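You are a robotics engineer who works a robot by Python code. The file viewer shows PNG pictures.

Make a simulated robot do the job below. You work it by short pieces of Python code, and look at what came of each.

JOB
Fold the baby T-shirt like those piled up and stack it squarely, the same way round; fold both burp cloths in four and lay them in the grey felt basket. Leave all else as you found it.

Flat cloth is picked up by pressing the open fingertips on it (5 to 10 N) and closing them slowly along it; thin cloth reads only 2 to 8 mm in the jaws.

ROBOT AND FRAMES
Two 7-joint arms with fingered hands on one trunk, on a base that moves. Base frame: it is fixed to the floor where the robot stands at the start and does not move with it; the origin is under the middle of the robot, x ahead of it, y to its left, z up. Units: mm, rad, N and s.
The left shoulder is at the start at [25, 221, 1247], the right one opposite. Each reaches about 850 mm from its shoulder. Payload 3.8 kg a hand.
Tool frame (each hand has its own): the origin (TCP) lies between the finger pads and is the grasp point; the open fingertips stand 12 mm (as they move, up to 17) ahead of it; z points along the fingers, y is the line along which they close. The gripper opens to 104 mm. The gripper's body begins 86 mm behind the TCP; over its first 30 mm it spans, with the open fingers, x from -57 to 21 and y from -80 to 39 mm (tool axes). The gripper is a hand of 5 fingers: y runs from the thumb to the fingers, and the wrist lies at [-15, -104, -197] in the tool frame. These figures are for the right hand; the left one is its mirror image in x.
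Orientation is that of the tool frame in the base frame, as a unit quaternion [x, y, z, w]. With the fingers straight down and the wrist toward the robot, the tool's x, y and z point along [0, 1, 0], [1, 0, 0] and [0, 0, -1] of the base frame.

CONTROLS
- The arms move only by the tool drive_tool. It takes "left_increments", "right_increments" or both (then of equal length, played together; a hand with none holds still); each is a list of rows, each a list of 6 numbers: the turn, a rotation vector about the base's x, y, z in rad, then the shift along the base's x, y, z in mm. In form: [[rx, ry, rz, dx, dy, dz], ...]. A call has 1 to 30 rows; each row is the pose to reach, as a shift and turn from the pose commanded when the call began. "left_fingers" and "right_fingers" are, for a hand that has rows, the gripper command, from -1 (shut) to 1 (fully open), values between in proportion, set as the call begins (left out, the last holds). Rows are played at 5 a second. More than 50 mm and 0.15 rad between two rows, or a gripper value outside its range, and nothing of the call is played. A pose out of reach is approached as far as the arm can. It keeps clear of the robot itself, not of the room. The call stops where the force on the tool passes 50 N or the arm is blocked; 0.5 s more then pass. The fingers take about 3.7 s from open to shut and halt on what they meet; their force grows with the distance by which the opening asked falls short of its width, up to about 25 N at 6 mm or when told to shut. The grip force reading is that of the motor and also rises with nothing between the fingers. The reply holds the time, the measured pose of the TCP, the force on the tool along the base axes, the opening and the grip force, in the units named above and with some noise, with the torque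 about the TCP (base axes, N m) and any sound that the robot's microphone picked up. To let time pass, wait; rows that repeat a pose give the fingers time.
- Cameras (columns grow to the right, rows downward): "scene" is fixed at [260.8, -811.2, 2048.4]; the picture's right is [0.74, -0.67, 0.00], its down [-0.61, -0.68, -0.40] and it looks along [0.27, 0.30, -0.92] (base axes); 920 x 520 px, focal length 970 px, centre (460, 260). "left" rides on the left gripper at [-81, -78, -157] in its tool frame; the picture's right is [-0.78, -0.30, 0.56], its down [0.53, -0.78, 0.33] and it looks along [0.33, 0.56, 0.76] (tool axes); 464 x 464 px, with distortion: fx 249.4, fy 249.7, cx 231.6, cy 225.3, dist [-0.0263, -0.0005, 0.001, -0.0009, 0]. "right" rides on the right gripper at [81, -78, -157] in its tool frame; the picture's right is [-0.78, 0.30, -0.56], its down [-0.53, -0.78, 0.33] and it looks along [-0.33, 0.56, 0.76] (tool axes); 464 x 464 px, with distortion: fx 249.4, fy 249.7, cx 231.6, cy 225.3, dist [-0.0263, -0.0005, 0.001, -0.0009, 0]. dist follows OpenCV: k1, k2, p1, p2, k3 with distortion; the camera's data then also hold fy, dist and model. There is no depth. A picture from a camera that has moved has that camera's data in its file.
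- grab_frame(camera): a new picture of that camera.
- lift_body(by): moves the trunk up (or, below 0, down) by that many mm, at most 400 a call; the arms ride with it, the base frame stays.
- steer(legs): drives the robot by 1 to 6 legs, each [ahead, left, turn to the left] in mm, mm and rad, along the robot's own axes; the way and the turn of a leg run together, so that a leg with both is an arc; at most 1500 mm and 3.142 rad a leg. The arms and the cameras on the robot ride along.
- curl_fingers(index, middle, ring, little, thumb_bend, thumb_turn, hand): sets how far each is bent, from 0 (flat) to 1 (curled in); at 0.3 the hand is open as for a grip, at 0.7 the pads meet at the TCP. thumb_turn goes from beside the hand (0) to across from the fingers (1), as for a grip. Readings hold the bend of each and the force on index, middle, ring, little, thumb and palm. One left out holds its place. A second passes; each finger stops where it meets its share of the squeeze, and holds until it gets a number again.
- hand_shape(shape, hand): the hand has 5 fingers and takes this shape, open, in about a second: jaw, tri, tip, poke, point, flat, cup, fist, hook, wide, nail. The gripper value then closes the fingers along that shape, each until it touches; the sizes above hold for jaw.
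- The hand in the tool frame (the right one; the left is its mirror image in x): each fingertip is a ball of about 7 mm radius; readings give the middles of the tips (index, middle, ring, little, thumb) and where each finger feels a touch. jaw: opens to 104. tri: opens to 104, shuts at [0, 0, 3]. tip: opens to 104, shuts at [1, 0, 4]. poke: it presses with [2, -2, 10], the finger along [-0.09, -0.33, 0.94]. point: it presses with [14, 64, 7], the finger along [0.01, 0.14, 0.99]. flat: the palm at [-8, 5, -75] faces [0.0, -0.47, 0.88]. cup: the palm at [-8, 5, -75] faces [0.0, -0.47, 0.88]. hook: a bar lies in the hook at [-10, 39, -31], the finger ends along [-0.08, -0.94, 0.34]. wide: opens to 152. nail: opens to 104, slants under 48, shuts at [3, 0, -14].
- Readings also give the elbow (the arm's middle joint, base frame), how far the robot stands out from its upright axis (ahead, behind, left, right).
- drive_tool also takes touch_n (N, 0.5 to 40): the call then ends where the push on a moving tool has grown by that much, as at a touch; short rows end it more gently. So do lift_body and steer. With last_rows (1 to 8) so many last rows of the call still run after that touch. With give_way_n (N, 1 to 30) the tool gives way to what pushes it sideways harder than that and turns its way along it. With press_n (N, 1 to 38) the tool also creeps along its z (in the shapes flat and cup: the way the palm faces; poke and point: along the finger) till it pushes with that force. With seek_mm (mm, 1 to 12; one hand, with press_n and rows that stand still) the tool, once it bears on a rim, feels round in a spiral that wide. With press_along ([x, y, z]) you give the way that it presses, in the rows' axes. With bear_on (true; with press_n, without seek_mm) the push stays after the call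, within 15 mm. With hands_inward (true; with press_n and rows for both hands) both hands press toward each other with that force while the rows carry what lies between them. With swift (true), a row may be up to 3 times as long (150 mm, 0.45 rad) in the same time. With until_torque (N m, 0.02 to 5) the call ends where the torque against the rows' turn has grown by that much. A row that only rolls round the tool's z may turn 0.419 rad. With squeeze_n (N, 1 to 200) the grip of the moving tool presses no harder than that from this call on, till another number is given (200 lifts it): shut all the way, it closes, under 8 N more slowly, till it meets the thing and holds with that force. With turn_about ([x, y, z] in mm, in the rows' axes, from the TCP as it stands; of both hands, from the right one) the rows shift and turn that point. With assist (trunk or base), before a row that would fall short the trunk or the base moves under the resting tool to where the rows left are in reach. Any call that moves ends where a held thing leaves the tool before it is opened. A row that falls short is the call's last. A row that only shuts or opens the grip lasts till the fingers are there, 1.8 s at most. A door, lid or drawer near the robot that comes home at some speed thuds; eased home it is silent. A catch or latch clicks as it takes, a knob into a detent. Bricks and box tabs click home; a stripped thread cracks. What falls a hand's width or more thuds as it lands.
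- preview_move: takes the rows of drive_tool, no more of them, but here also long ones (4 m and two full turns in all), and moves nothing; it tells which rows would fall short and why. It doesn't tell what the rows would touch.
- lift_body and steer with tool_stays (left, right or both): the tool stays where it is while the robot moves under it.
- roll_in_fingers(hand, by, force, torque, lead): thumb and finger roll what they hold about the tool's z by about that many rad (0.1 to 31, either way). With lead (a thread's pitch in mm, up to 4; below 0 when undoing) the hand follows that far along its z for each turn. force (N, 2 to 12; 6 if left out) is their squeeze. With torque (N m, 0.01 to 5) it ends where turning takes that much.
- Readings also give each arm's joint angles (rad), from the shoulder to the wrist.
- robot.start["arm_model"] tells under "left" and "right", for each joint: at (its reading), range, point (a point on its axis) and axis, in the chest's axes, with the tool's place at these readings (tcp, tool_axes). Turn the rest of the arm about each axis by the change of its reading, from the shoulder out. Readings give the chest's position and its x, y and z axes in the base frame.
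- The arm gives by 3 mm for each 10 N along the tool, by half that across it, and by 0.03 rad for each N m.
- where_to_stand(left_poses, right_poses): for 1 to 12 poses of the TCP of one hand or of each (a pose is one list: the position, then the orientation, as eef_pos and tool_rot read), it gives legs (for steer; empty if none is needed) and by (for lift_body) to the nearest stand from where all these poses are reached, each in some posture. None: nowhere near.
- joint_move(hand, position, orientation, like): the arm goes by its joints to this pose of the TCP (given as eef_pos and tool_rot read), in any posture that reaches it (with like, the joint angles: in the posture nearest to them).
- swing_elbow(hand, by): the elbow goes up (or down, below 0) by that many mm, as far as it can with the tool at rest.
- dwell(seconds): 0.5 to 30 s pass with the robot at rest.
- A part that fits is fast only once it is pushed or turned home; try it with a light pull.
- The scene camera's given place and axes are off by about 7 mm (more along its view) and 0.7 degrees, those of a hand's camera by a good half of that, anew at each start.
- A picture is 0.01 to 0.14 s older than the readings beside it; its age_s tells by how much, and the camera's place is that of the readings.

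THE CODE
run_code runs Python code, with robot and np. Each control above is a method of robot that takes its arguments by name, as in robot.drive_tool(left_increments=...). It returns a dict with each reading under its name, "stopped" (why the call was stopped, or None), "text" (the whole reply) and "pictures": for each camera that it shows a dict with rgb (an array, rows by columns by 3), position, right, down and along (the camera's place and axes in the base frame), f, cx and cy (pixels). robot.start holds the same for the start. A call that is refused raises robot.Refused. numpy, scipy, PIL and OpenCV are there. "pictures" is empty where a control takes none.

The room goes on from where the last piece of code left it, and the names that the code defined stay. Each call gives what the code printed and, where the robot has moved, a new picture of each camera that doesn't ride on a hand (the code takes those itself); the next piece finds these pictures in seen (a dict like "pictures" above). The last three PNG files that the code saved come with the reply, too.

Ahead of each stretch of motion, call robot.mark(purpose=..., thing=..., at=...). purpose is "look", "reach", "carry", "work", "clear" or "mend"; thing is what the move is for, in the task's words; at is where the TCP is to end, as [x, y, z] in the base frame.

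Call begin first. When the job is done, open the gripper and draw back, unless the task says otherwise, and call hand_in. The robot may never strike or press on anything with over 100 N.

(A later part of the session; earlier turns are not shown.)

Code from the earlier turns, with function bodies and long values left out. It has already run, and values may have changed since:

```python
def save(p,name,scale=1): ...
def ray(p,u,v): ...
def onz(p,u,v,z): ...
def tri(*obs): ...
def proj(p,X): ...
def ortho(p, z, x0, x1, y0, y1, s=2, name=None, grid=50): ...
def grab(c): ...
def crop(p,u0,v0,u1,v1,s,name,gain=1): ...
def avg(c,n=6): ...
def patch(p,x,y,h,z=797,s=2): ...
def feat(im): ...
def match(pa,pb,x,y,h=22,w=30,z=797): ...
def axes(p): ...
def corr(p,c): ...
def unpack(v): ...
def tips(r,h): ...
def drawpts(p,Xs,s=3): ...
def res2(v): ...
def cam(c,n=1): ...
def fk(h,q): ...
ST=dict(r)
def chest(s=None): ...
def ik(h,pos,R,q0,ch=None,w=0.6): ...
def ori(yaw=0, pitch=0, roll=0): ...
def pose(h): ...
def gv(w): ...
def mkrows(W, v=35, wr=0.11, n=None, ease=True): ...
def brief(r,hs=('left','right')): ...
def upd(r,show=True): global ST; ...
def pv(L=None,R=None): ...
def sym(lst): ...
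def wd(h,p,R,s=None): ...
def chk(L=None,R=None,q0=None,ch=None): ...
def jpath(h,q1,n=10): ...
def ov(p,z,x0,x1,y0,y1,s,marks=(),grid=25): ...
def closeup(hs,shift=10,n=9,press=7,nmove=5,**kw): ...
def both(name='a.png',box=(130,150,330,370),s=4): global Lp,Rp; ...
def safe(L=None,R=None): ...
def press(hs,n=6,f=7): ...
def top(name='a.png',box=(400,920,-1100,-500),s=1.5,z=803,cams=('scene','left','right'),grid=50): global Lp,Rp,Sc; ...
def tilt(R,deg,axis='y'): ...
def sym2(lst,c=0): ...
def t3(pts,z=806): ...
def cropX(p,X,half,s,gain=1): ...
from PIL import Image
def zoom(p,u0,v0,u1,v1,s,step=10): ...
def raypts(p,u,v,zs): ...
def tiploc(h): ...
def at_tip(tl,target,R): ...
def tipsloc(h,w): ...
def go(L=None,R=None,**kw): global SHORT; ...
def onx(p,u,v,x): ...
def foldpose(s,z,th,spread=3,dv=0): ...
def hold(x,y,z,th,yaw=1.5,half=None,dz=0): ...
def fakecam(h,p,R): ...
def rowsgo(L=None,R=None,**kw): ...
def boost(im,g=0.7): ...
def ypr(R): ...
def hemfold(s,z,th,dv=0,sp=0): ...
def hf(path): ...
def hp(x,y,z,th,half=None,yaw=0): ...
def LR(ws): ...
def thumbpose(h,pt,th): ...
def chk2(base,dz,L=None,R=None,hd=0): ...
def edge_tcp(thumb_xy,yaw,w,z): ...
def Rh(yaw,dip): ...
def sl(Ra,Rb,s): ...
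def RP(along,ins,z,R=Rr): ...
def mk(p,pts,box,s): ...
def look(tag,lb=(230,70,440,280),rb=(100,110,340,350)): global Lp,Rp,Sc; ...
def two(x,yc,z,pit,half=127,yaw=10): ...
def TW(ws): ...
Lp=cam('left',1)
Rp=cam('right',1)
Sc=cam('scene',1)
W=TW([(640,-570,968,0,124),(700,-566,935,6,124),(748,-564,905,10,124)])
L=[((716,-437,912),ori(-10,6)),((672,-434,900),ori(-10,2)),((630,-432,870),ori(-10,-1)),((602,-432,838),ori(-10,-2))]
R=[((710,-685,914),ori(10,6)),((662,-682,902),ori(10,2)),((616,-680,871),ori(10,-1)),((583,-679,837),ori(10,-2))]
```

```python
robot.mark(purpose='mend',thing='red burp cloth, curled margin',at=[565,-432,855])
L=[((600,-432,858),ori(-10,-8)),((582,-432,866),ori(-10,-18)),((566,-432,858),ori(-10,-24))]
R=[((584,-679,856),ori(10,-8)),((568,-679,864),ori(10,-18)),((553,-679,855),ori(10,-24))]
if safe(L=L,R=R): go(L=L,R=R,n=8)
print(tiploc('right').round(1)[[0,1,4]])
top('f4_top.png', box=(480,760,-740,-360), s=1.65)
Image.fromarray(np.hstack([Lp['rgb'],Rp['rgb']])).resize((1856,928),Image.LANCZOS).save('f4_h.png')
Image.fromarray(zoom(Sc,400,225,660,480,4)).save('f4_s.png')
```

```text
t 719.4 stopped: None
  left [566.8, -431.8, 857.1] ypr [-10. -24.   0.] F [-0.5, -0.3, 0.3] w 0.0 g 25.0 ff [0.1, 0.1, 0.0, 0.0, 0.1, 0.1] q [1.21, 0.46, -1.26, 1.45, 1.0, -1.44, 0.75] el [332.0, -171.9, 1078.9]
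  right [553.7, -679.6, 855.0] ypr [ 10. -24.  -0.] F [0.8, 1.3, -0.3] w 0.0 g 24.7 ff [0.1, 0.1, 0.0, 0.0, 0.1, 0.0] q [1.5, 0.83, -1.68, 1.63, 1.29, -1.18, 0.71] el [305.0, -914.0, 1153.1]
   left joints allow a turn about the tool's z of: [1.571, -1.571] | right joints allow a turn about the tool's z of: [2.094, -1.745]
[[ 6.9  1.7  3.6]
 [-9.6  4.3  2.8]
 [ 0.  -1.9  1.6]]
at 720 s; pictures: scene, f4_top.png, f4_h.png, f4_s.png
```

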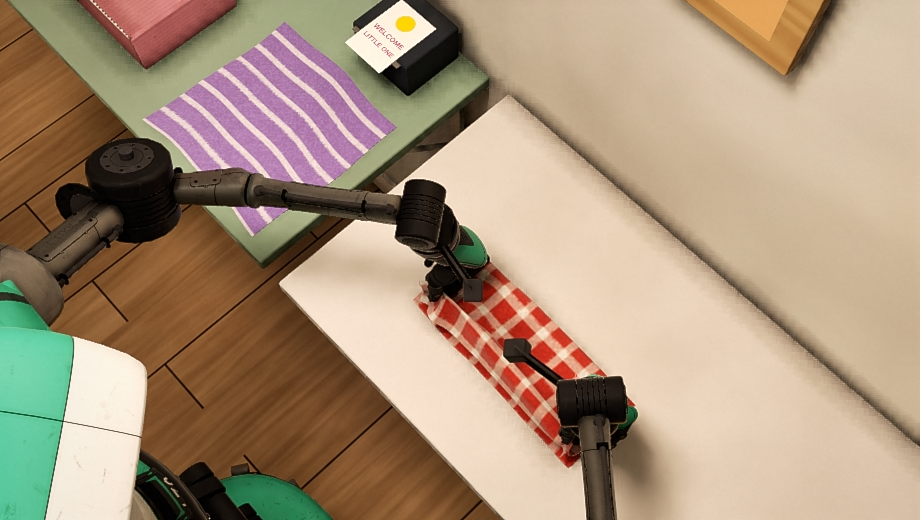

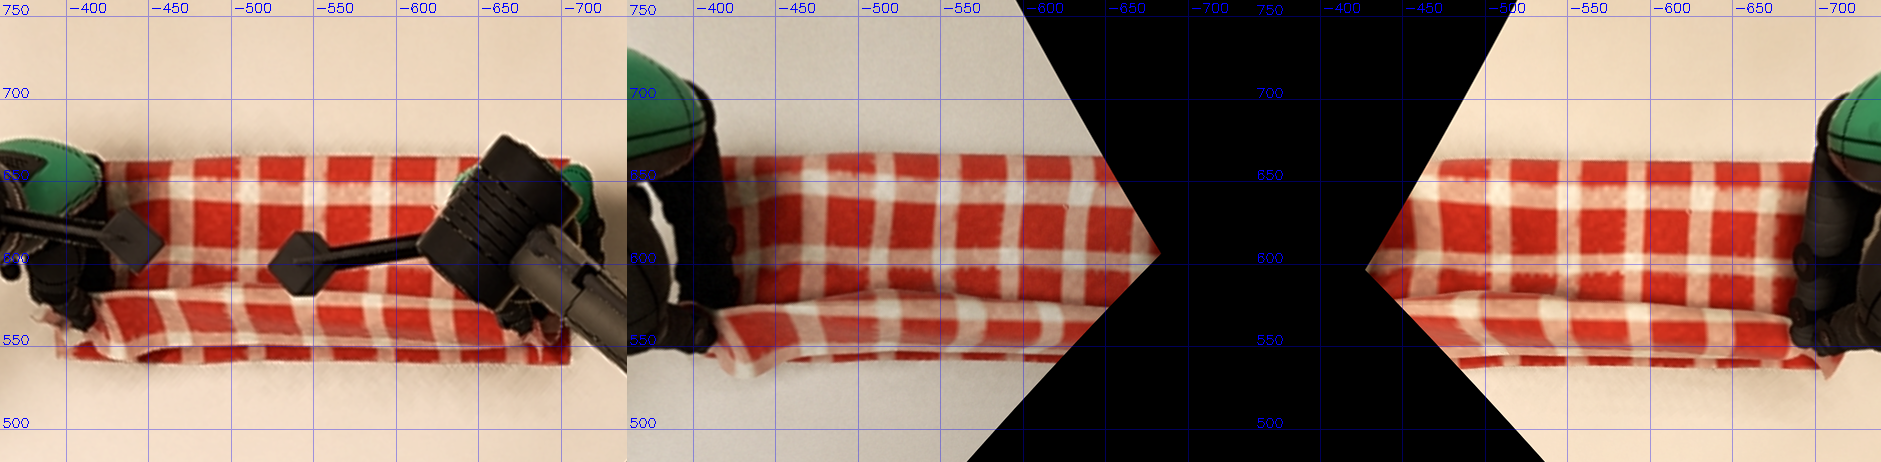

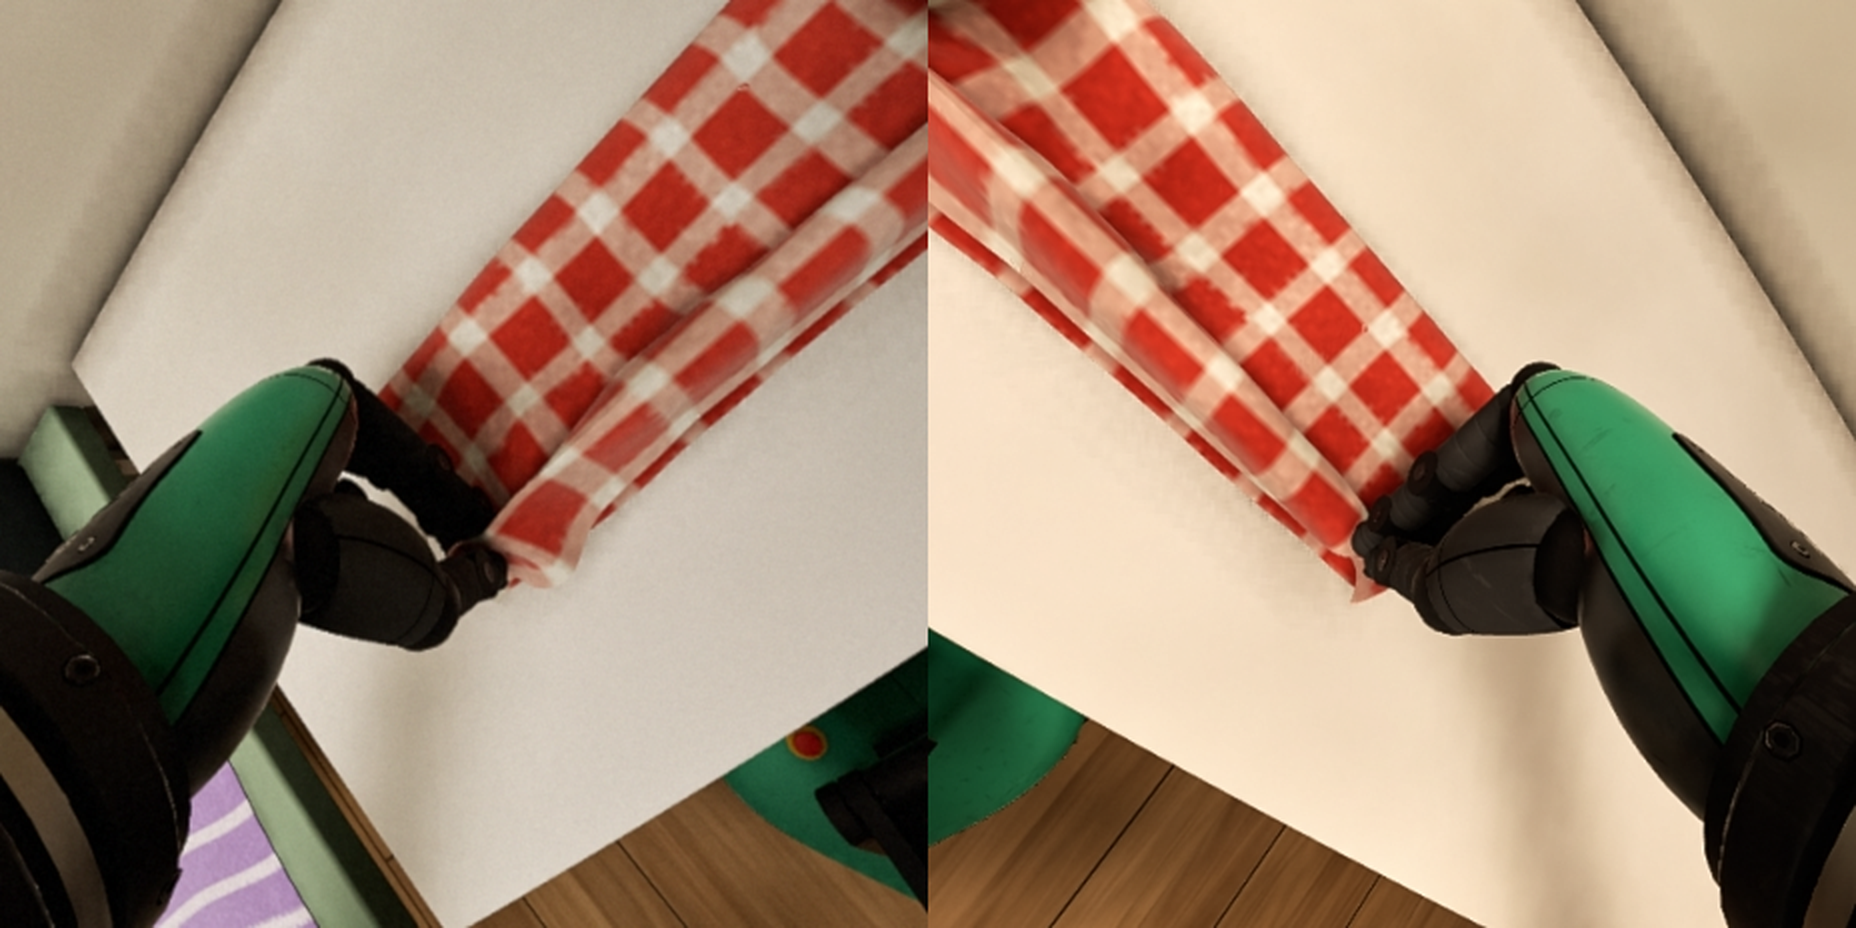

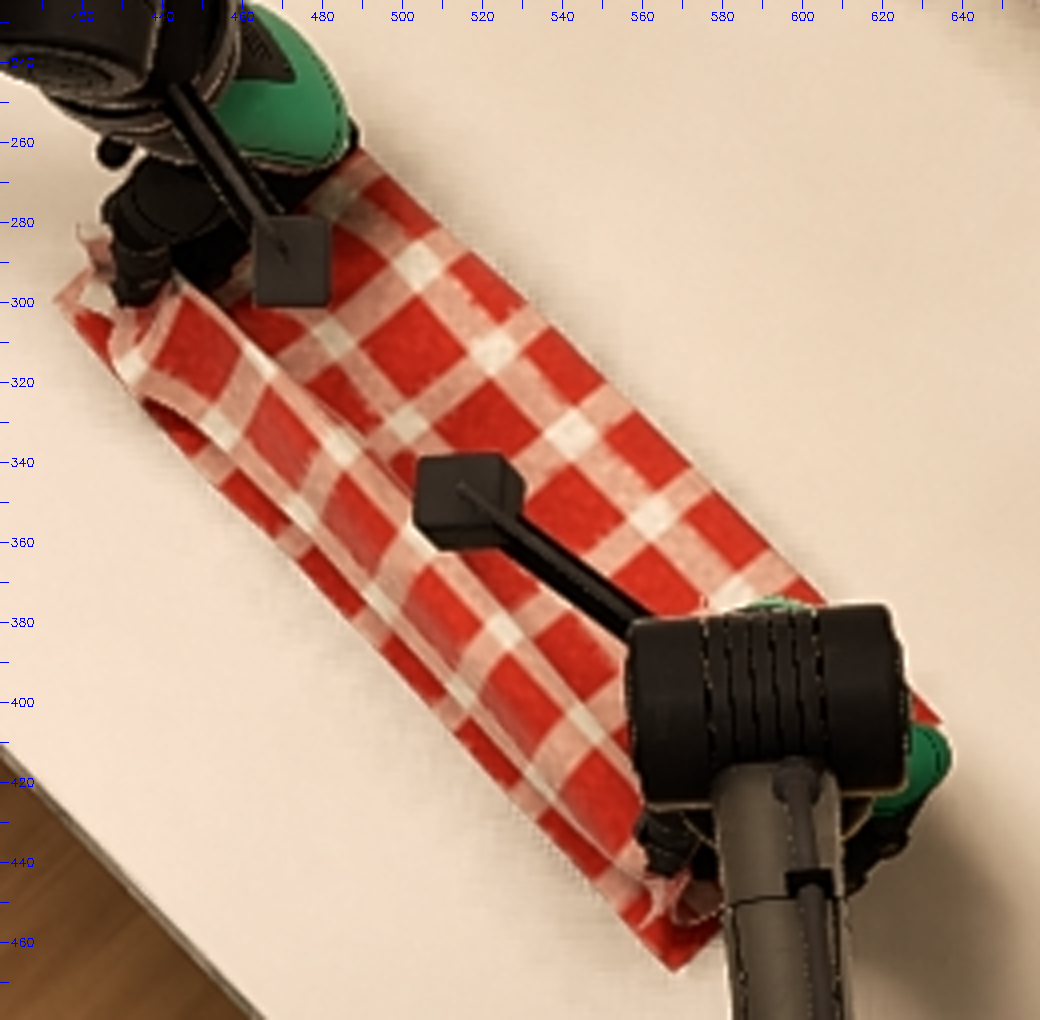

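```python
robot.mark(purpose='mend',thing='red burp cloth, re-lay the first fold',at=[605,-432,820])
L=[((592,-432,884),ori(-10,-18)),((640,-433,905),ori(-10,-8)),((708,-434,902),ori(-10,0))]
R=[((578,-679,884),ori(10,-18)),((628,-680,908),ori(10,-8)),((698,-681,907),ori(10,0))]
if safe(L=L,R=R): go(L=L,R=R,n=11)
top('f5_top.png', box=(480,780,-740,-360), s=1.65)
print(tiploc('right').round(1)[[0,1,4]])
```

```text
t 722.3 stopped: None
  left [707.1, -434.0, 902.7] ypr [-10.  -0.  -0.] F [-0.2, 0.1, -0.2] w 0.0 g 25.3 ff [0.1, 0.0, 0.1, 0.0, 0.0, 0.0] q [1.27, 0.36, -1.21, 1.19, 0.78, -1.09, 0.65] el [348.1, -197.8, 1094.1]
  right [698.0, -681.5, 907.1] ypr [10.  0.  0.] F [0.2, -0.1, 0.0] w 0.0 g 24.3 ff [0.1, 0.0, 0.1, 0.1, 0.1, 0.0] q [1.51, 0.73, -1.6, 1.37, 1.11, -0.87, 0.64] el [324.0, -891.1, 1156.1]
   left joints allow a turn about the tool's z of: [1.047, -1.222] | right joints allow a turn about the tool's z of: [1.745, -1.222]
[[ 6.9  1.7  3.6]
 [-9.6  4.3  2.8]
 [ 0.  -1.9  1.6]]
at 723 s; pictures: scene, f5_top.png
```

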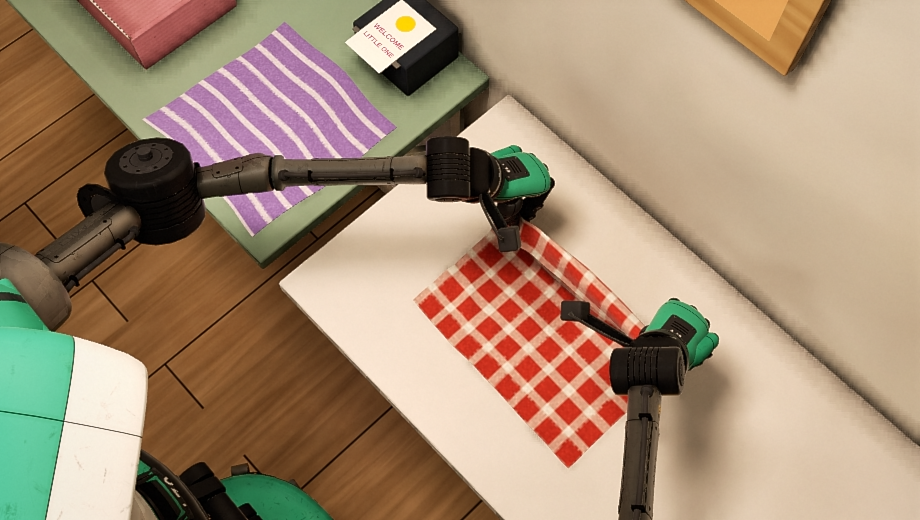

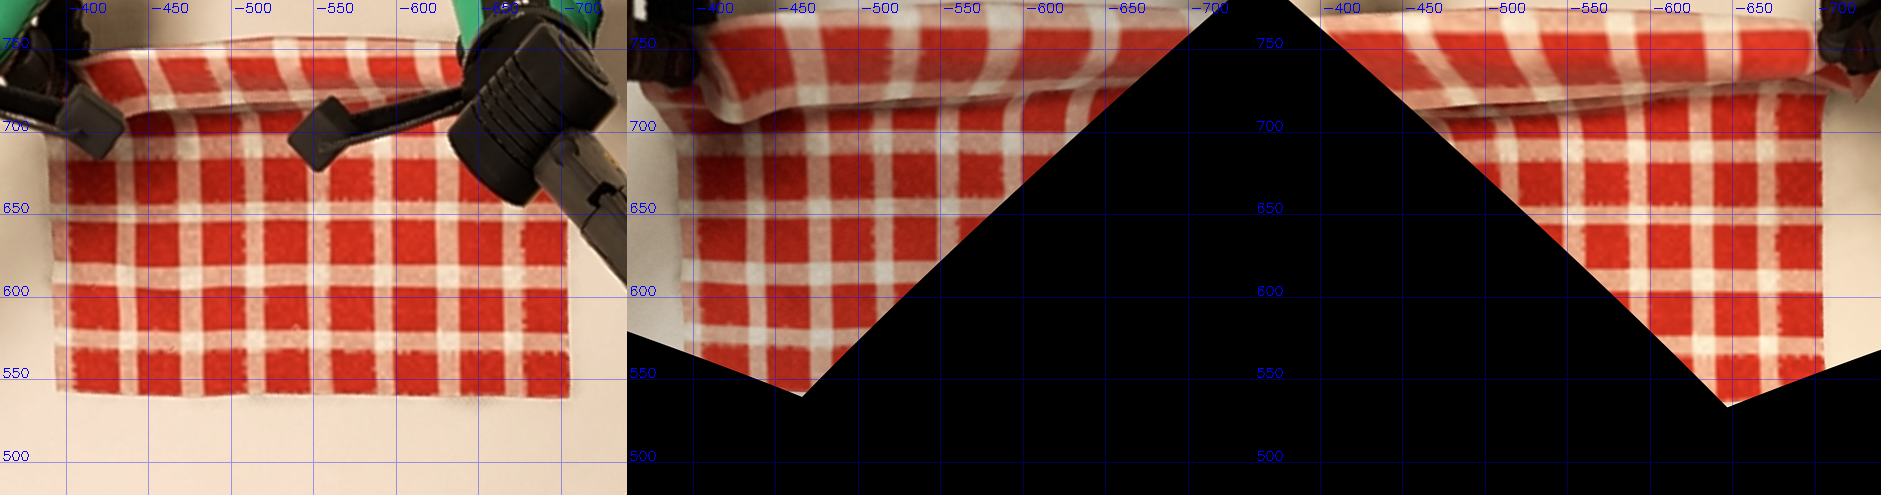

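```python
robot.mark(purpose='work',thing='red burp cloth, first fold',at=[602,-431,818])
L=[((660,-432,890),ori(-10,-8)),((632,-431,864),ori(-10,-14)),((611,-431,842),ori(-11,-10)),((602,-431,822),ori(-12,0))]
R=[((646,-680,893),ori(10,-8)),((616,-679,865),ori(10,-14)),((595,-679,842),ori(11,-10)),((586,-679,821),ori(12,0))]
if safe(L=L,R=R): go(L=L,R=R,n=12)
top('f6_top.png', box=(480,760,-740,-360), s=1.65)
Image.fromarray(np.hstack([zoom(Lp,190,110,430,350,4),zoom(Rp,40,110,280,350,4)])).save('f6_h.png')
```

```text
t 726.3 stopped: None
  left [602.3, -430.8, 822.0] ypr [-12.  -0.  -0.] F [-0.2, -0.1, 0.4] w 0.0 g 24.9 ff [0.1, 0.0, 0.0, 0.0, 0.0, 0.1] q [1.06, 0.58, -1.29, 1.63, 0.58, -1.08, 0.9] el [299.1, -139.0, 1050.9]
  right [585.7, -678.3, 821.4] ypr [12. -0.  0.] F [0.9, 0.7, 1.6] w 0.0 g 24.8 ff [0.1, 0.1, 0.0, 0.0, 0.0, 0.0] q [1.35, 0.95, -1.69, 1.79, 0.74, -0.81, 0.99] el [272.8, -938.9, 1130.0]
   left joints allow a turn about the tool's z of: [1.92, -2.094] | right joints allow a turn about the tool's z of: [2.967, -0.349]
at 726 s; pictures: scene, f6_top.png, f6_h.png
```

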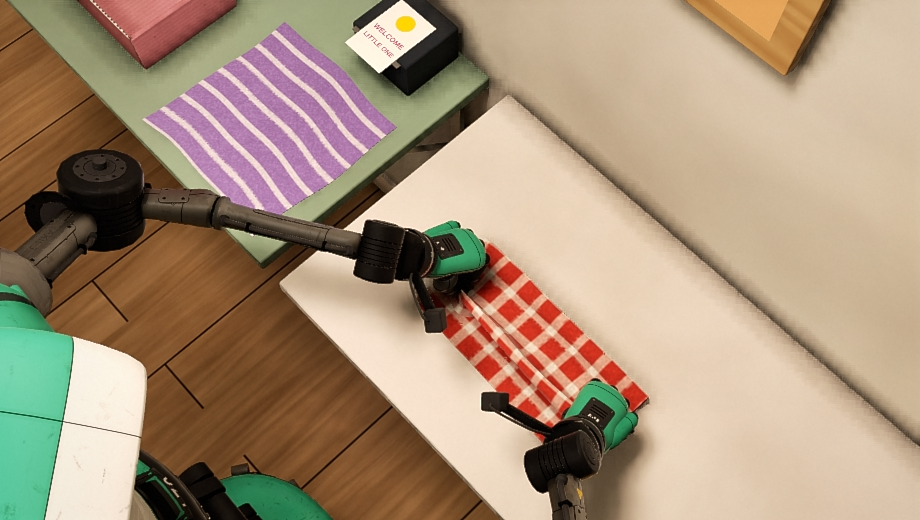

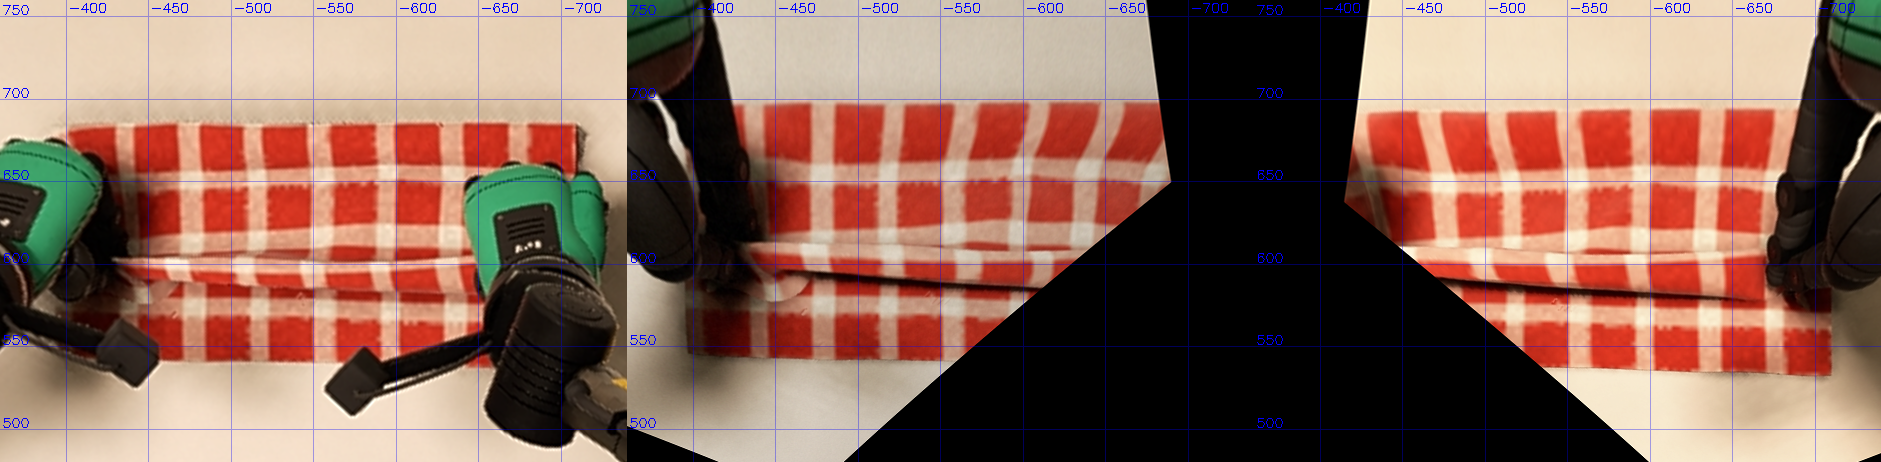

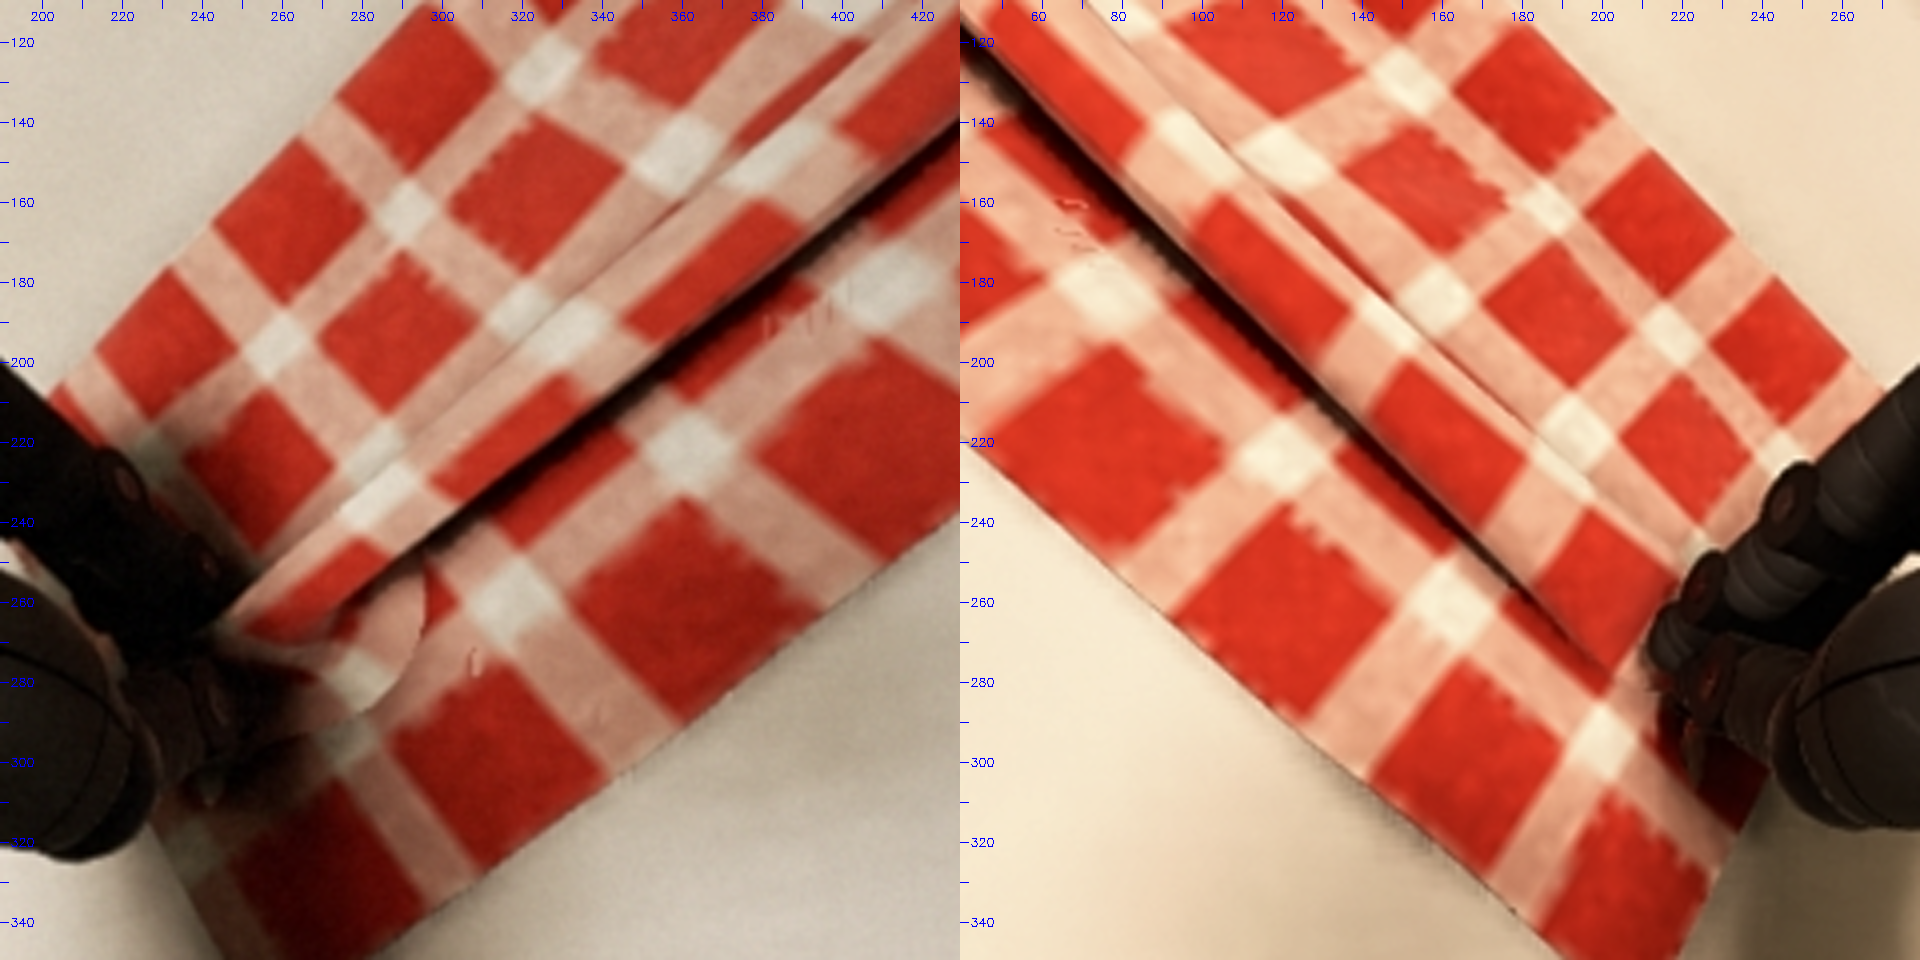

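```python
press(['left','right'],4,4)
def openup(ws,shift,n=10,f=4,extra=None):
    a={}
    for h,w in ws.items():
        y=pose(h)[1].apply([0,1,0]);y[2]=0
        v=y*shift[h]+(np.array(extra[h]) if extra else 0)
        a[h+'_increments']=[[0,0,0,*(v*min(1,(i+1)/(n-1))).round(2)] for i in range(n)];a[h+'_fingers']=gv(w)
    return upd(robot.drive_tool(press_n=f,**a))
openup(dict(left=52,right=46),dict(left=-23,right=-22),n=10)
print(tips(ST,'left').round(0)[[0,1,4]],tips(ST,'right').round(0)[[0,1,4]])
top('f7_top.png', box=(480,760,-740,-360), s=1.65)
Image.fromarray(np.hstack([zoom(Lp,190,110,430,350,4),zoom(Rp,40,110,280,350,4)])).save('f7_h.png')
```

```text
t 727.4 stopped: None
  left [602.8, -430.6, 818.5] ypr [-12.  -0.   0.] F [-0.4, 0.0, 2.8] w 0.0 g 24.9 ff [0.1, 0.0, 0.0, 0.1, 0.1, 0.0] q [1.05, 0.58, -1.3, 1.62, 0.57, -1.07, 0.9] el [298.0, -139.2, 1049.9]
  right [585.4, -678.0, 818.9] ypr [12. -0.  0.] F [0.9, 0.1, 1.8] w 0.0 g 24.8 ff [0.0, 0.0, 0.0, 0.0, 0.0, 0.0] q [1.35, 0.95, -1.69, 1.78, 0.74, -0.81, 1.0] el [273.0, -939.0, 1127.9]
   left joints allow a turn about the tool's z of: [1.92, -2.094] | right joints allow a turn about the tool's z of: [2.967, -0.524]
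t 729.9 stopped: None
  left [581.0, -426.0, 816.6] ypr [-12.   0.  -0.] F [1.2, -0.4, 4.2] w 52.0 g 0.0 ff [0.0, 0.0, 0.1, 0.0, 0.1, 0.0] q [1.02, 0.64, -1.3, 1.72, 0.53, -1.09, 0.95] el [286.9, -126.0, 1047.0]
  right [563.8, -683.4, 815.0] ypr [12. -0.  0.] F [0.8, 0.4, 1.7] w 46.0 g 0.1 ff [0.0, 0.0, 0.1, 0.0, 0.0, 0.1] q [1.32, 1.0, -1.69, 1.86, 0.68, -0.81, 1.04] el [259.1, -949.1, 1128.1]
   left joints allow a turn about the tool's z of: [2.269, -2.269] | right joints allow a turn about the tool's z of: [2.443, -0.524]
[[ 612. -439.  812.]
 [ 616. -422.  813.]
 [ 548. -419.  814.]] [[ 592. -671.  811.]
 [ 595. -688.  811.]
 [ 534. -689.  812.]]
at 730 s; pictures: scene, f7_top.png, f7_h.png
```

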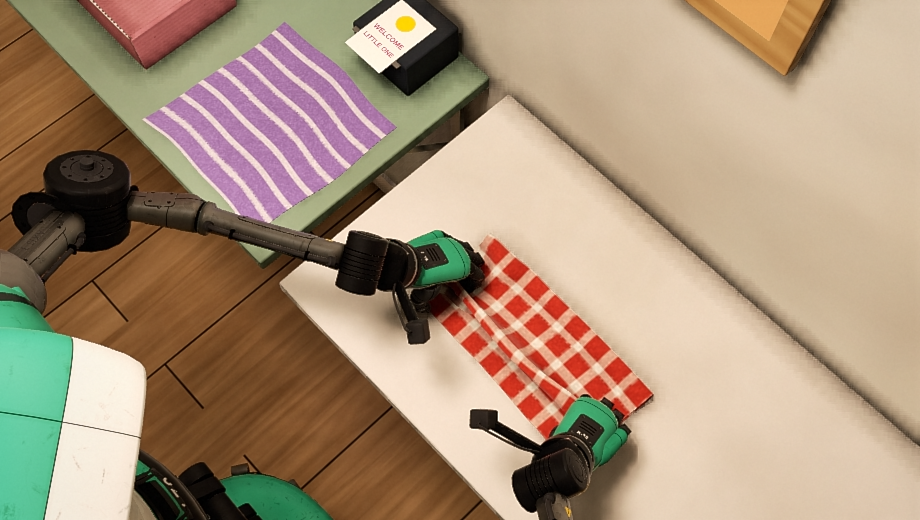

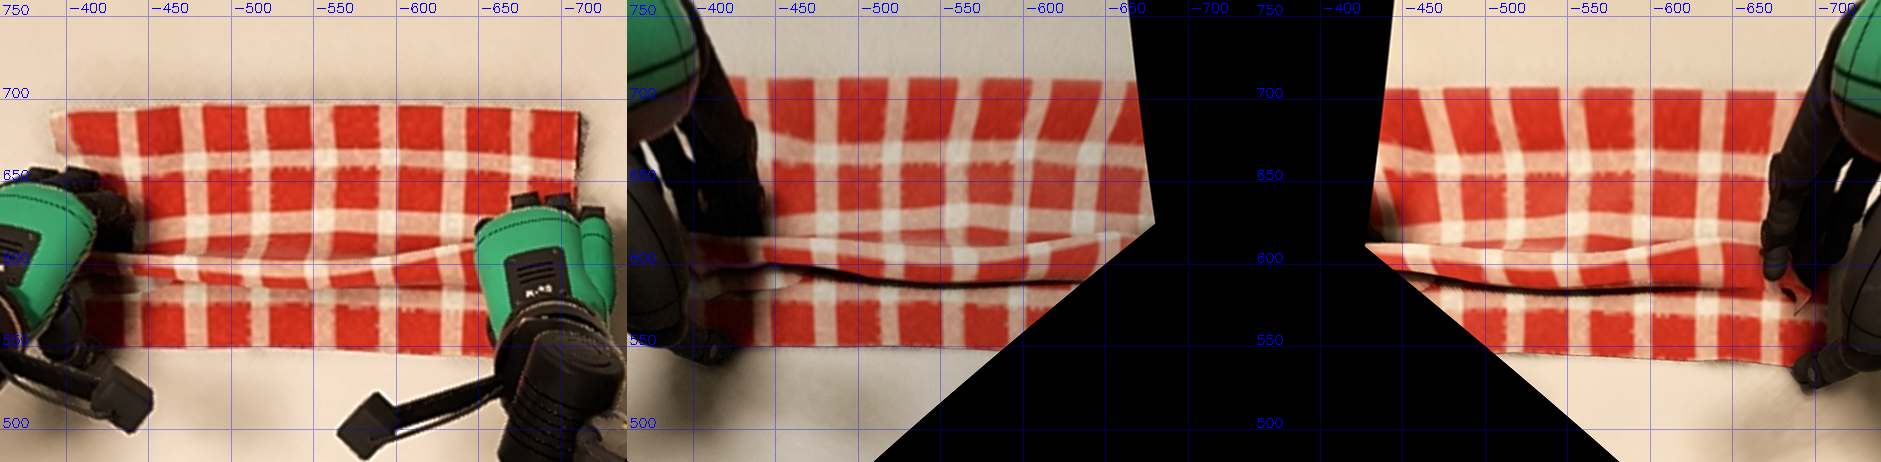

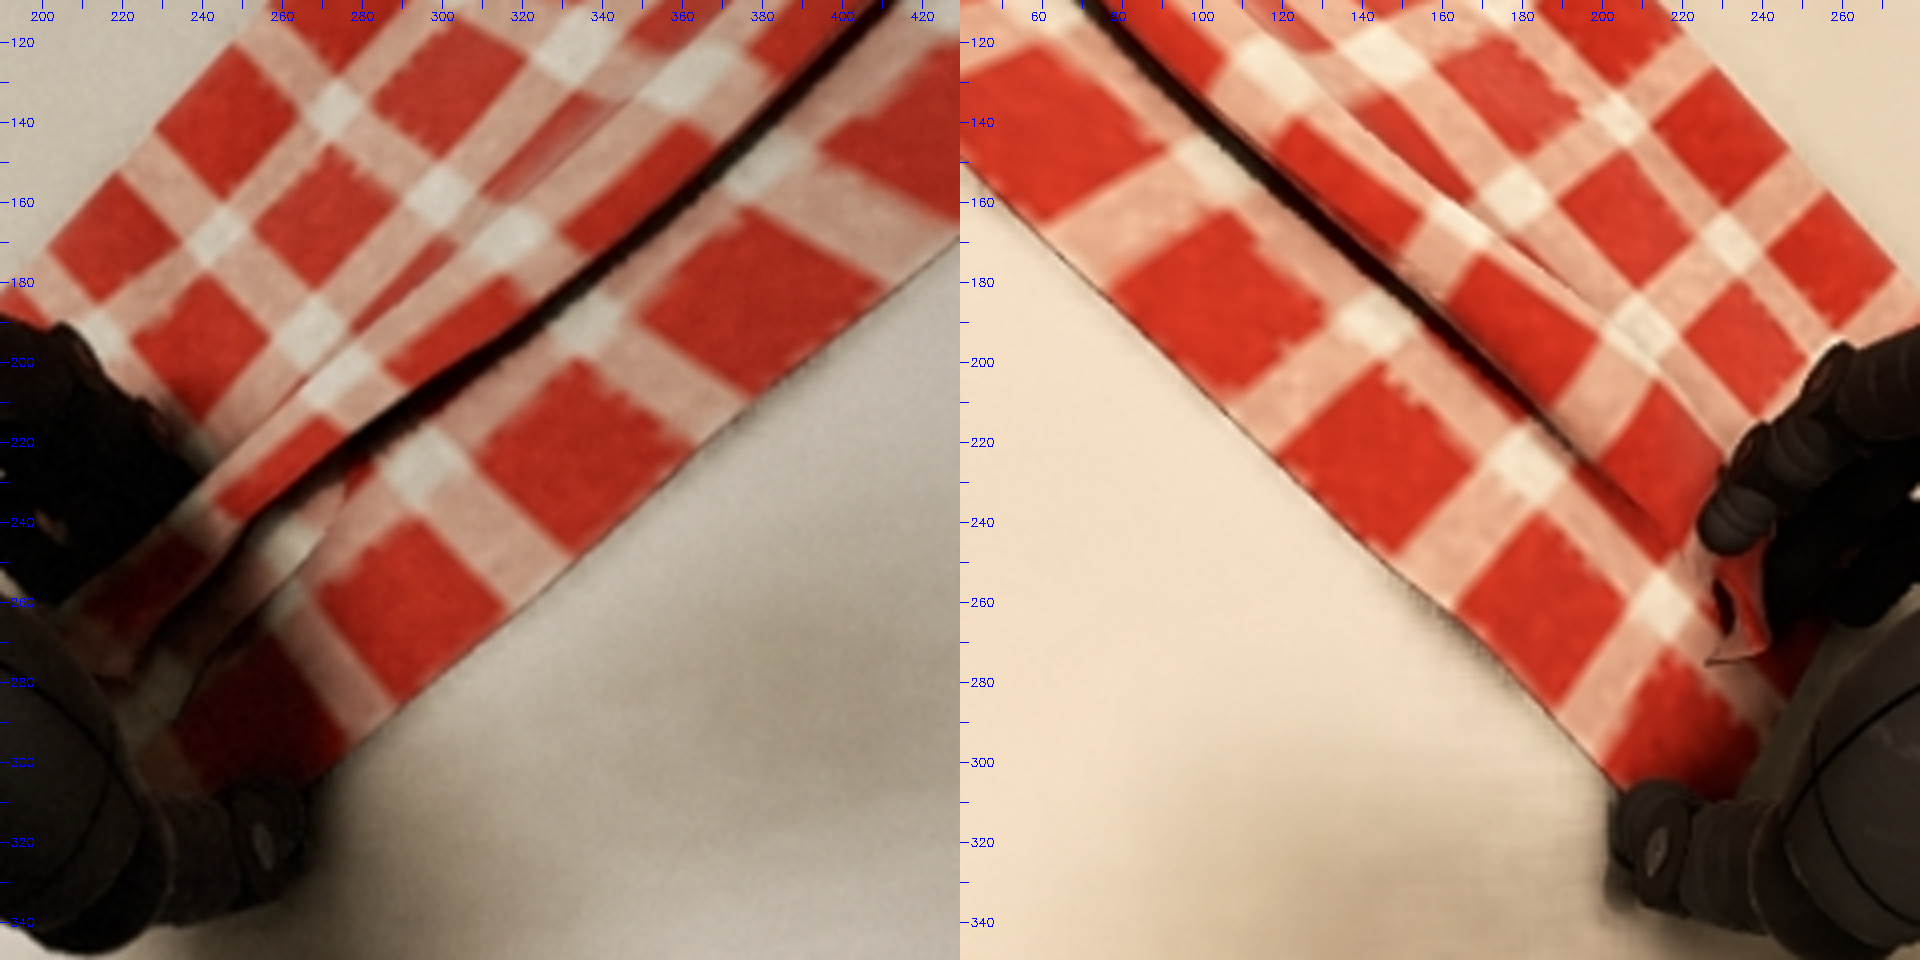

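```python
print(ST['left_moment'],ST['right_moment'],ST['left_ft_force'],ST['right_ft_force'])
robot.mark(purpose='mend',thing='red burp cloth, rolled margin',at=[613,-414,817])
pl,_=pose('left');pr,_=pose('right')
RLa,RRa=ori(-12,2),ori(14,2)
tl_=edge_tcp((588,-409),-12,36,842);tr_=edge_tcp((580,-688),14,36,842)
L=[(pl+[2,0,20],ori(-12,1)),(tl_,RLa)];R=[(pr+[0,0,22],ori(12,1)),(tr_,RRa)]
go(L=L,R=R,n=6,lw=36,rw=36)
print(ST['left_moment'],ST['right_moment'])
Lp=cam('left',4);Rp=cam('right',4)
TL=tips(ST,'left');TR=tips(ST,'right')
a=mk(Lp,[[t[0],t[1],805] for t in TL[[0,1,2,4]]],(190,190,350,350),6);b=mk(Rp,[[t[0],t[1],805] for t in TR[[0,1,2,4]]],(120,190,280,350),6)
Image.fromarray((255*(np.hstack([a,b])/255.)**0.6).astype(np.uint8)).save('f8_h.png')
top('f8_top.png', box=(500,740,-740,-360), s=1.65)
```

```text
[-0.01, -0.11, -0.02] [-0.04, 0.01, 0.02] [1.2, -0.4, 4.2] [0.8, 0.4, 1.7]
t 732.2 stopped: None
  left [612.1, -414.2, 838.9] ypr [-12.   1.  -0.] F [0.1, 0.2, 0.0] w 34.6 g 0.1 ff [0.0, 0.1, 0.0, 0.1, 0.0, 0.0] q [1.06, 0.63, -1.26, 1.65, 0.59, -1.07, 0.87] el [293.9, -127.0, 1056.1]
  right [605.6, -681.9, 840.2] ypr [14.  2. -0.] F [0.2, -0.2, 0.3] w 35.4 g 0.0 ff [0.0, 0.0, 0.0, 0.1, 0.1, 0.0] q [1.36, 0.95, -1.65, 1.75, 0.79, -0.78, 0.9] el [274.0, -939.1, 1132.9]
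   left joints allow a turn about the tool's z of: [1.92, -2.094] | right joints allow a turn about the tool's z of: [2.793, -0.349]
[-0.01, 0.02, 0.0] [0.01, 0.04, 0.03]
at 732 s; pictures: scene, f8_h.png, f8_top.png
```

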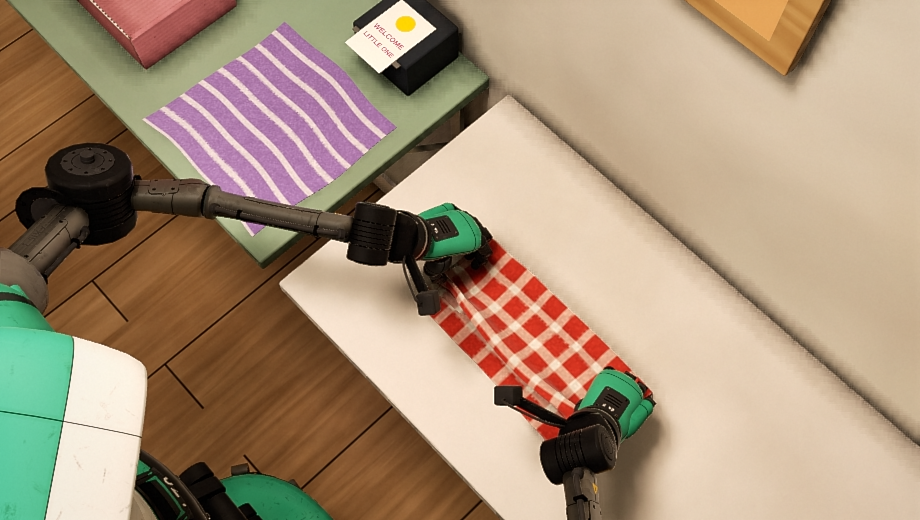

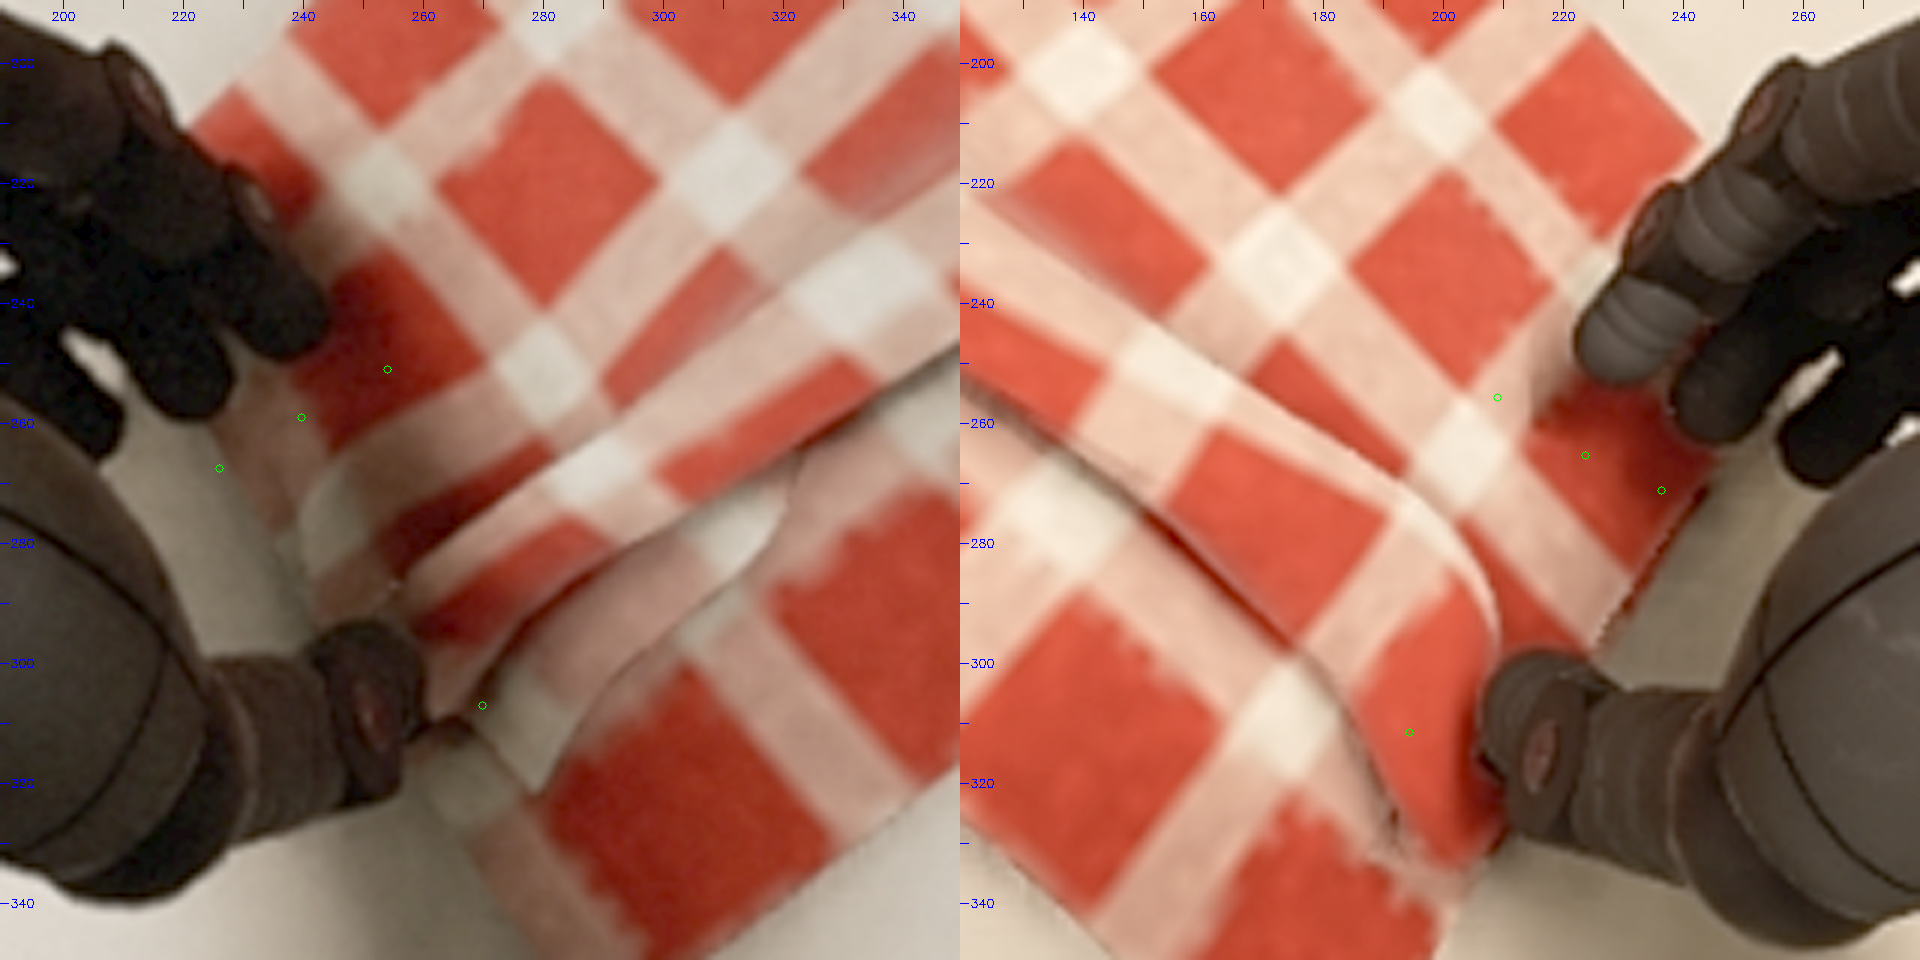

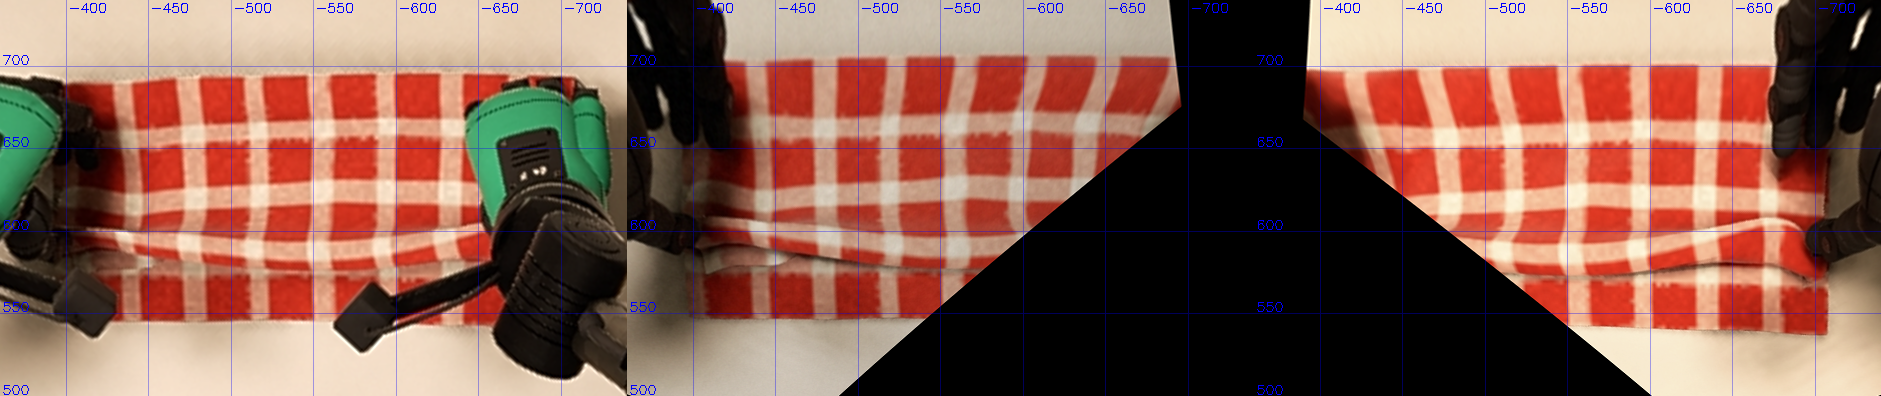

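```python
RLa,RRa=ori(-12,2.5),ori(12,1.5)
a1=edge_tcp((577,-409),-12,35,826);a2=edge_tcp((582,-411),-12,35,818)
b1=edge_tcp((578,-690),12,35,828);b2=edge_tcp((579,-690),12,35,818)
go(L=[(a1,RLa),(a2,RLa)],R=[(b1,RRa),(b2,RRa)],n=5)
press(['left','right'],6,7)
def share():
    for h in ('left','right'):
        y=pose(h)[1].apply([0,1,0]);M=np.array(ST[h+'_moment']);F=ST[h+'_ft_force']
        ax=np.cross(y,[0,0,1]);print(h,'Fz',F[2],'centre of load along y',round(1000*(M@ax)/max(F[2],.5),1),'half gap',ST[h+'_width']/2+7.5,M)
share()
def pic2(tag,lb=(190,190,370,370),rb=(100,190,280,370)):
    global Lp,Rp
    Lp=cam('left',3);Rp=cam('right',3)
    a=zoom(Lp,*lb,900//(lb[2]-lb[0]));b=zoom(Rp,*rb,900//(rb[2]-rb[0]))
    Image.fromarray((255*(np.hstack([a,b])/255.)**0.65).astype(np.uint8)).save(tag+'.png')
pic2('f9_h')
```

```text
t 734.2 stopped: None
  left [606.2, -416.1, 817.9] ypr [-12.   2.   0.] F [0.0, 0.5, 0.5] w 35.1 g 0.1 ff [0.0, 0.0, 0.1, 0.1, 0.0, 0.0] q [1.01, 0.62, -1.27, 1.65, 0.52, -1.03, 0.91] el [288.0, -128.1, 1046.1]
  right [603.6, -684.3, 818.5] ypr [13.  2. -0.] F [0.2, -0.2, 0.4] w 35.4 g 0.2 ff [0.1, 0.0, 0.1, 0.1, 0.0, 0.1] q [1.31, 0.94, -1.65, 1.73, 0.73, -0.76, 0.95] el [272.9, -937.2, 1123.0]
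   left joints allow a turn about the tool's z of: [2.094, -2.269] | right joints allow a turn about the tool's z of: [2.793, -0.349]
t 735.9 stopped: None
  left [606.3, -416.7, 817.0] ypr [-12.   2.  -0.] F [-0.7, 1.5, 7.6] w 35.1 g 0.0 ff [0.0, 0.0, 0.0, 0.0, 0.1, 0.1] q [1.01, 0.62, -1.27, 1.64, 0.52, -1.03, 0.91] el [289.1, -130.2, 1044.9]
  right [603.5, -684.2, 815.0] ypr [13.  2. -0.] F [0.3, -1.4, 6.8] w 35.9 g 0.0 ff [0.1, 0.1, 0.0, 0.1, 0.0, 0.0] q [1.31, 0.93, -1.65, 1.71, 0.73, -0.76, 0.95] el [273.9, -934.9, 1121.1]
   left joints allow a turn about the tool's z of: [1.92, -2.094] | right joints allow a turn about the tool's z of: [2.618, -0.349]
left Fz 7.6 centre of load along y -30.6 half gap 25.05 [-0.01  0.24 -0.04]
right Fz 6.8 centre of load along y -32.7 half gap 25.45 [0.01 0.23 0.08]
at 736 s; pictures: scene, f9_h.png
```

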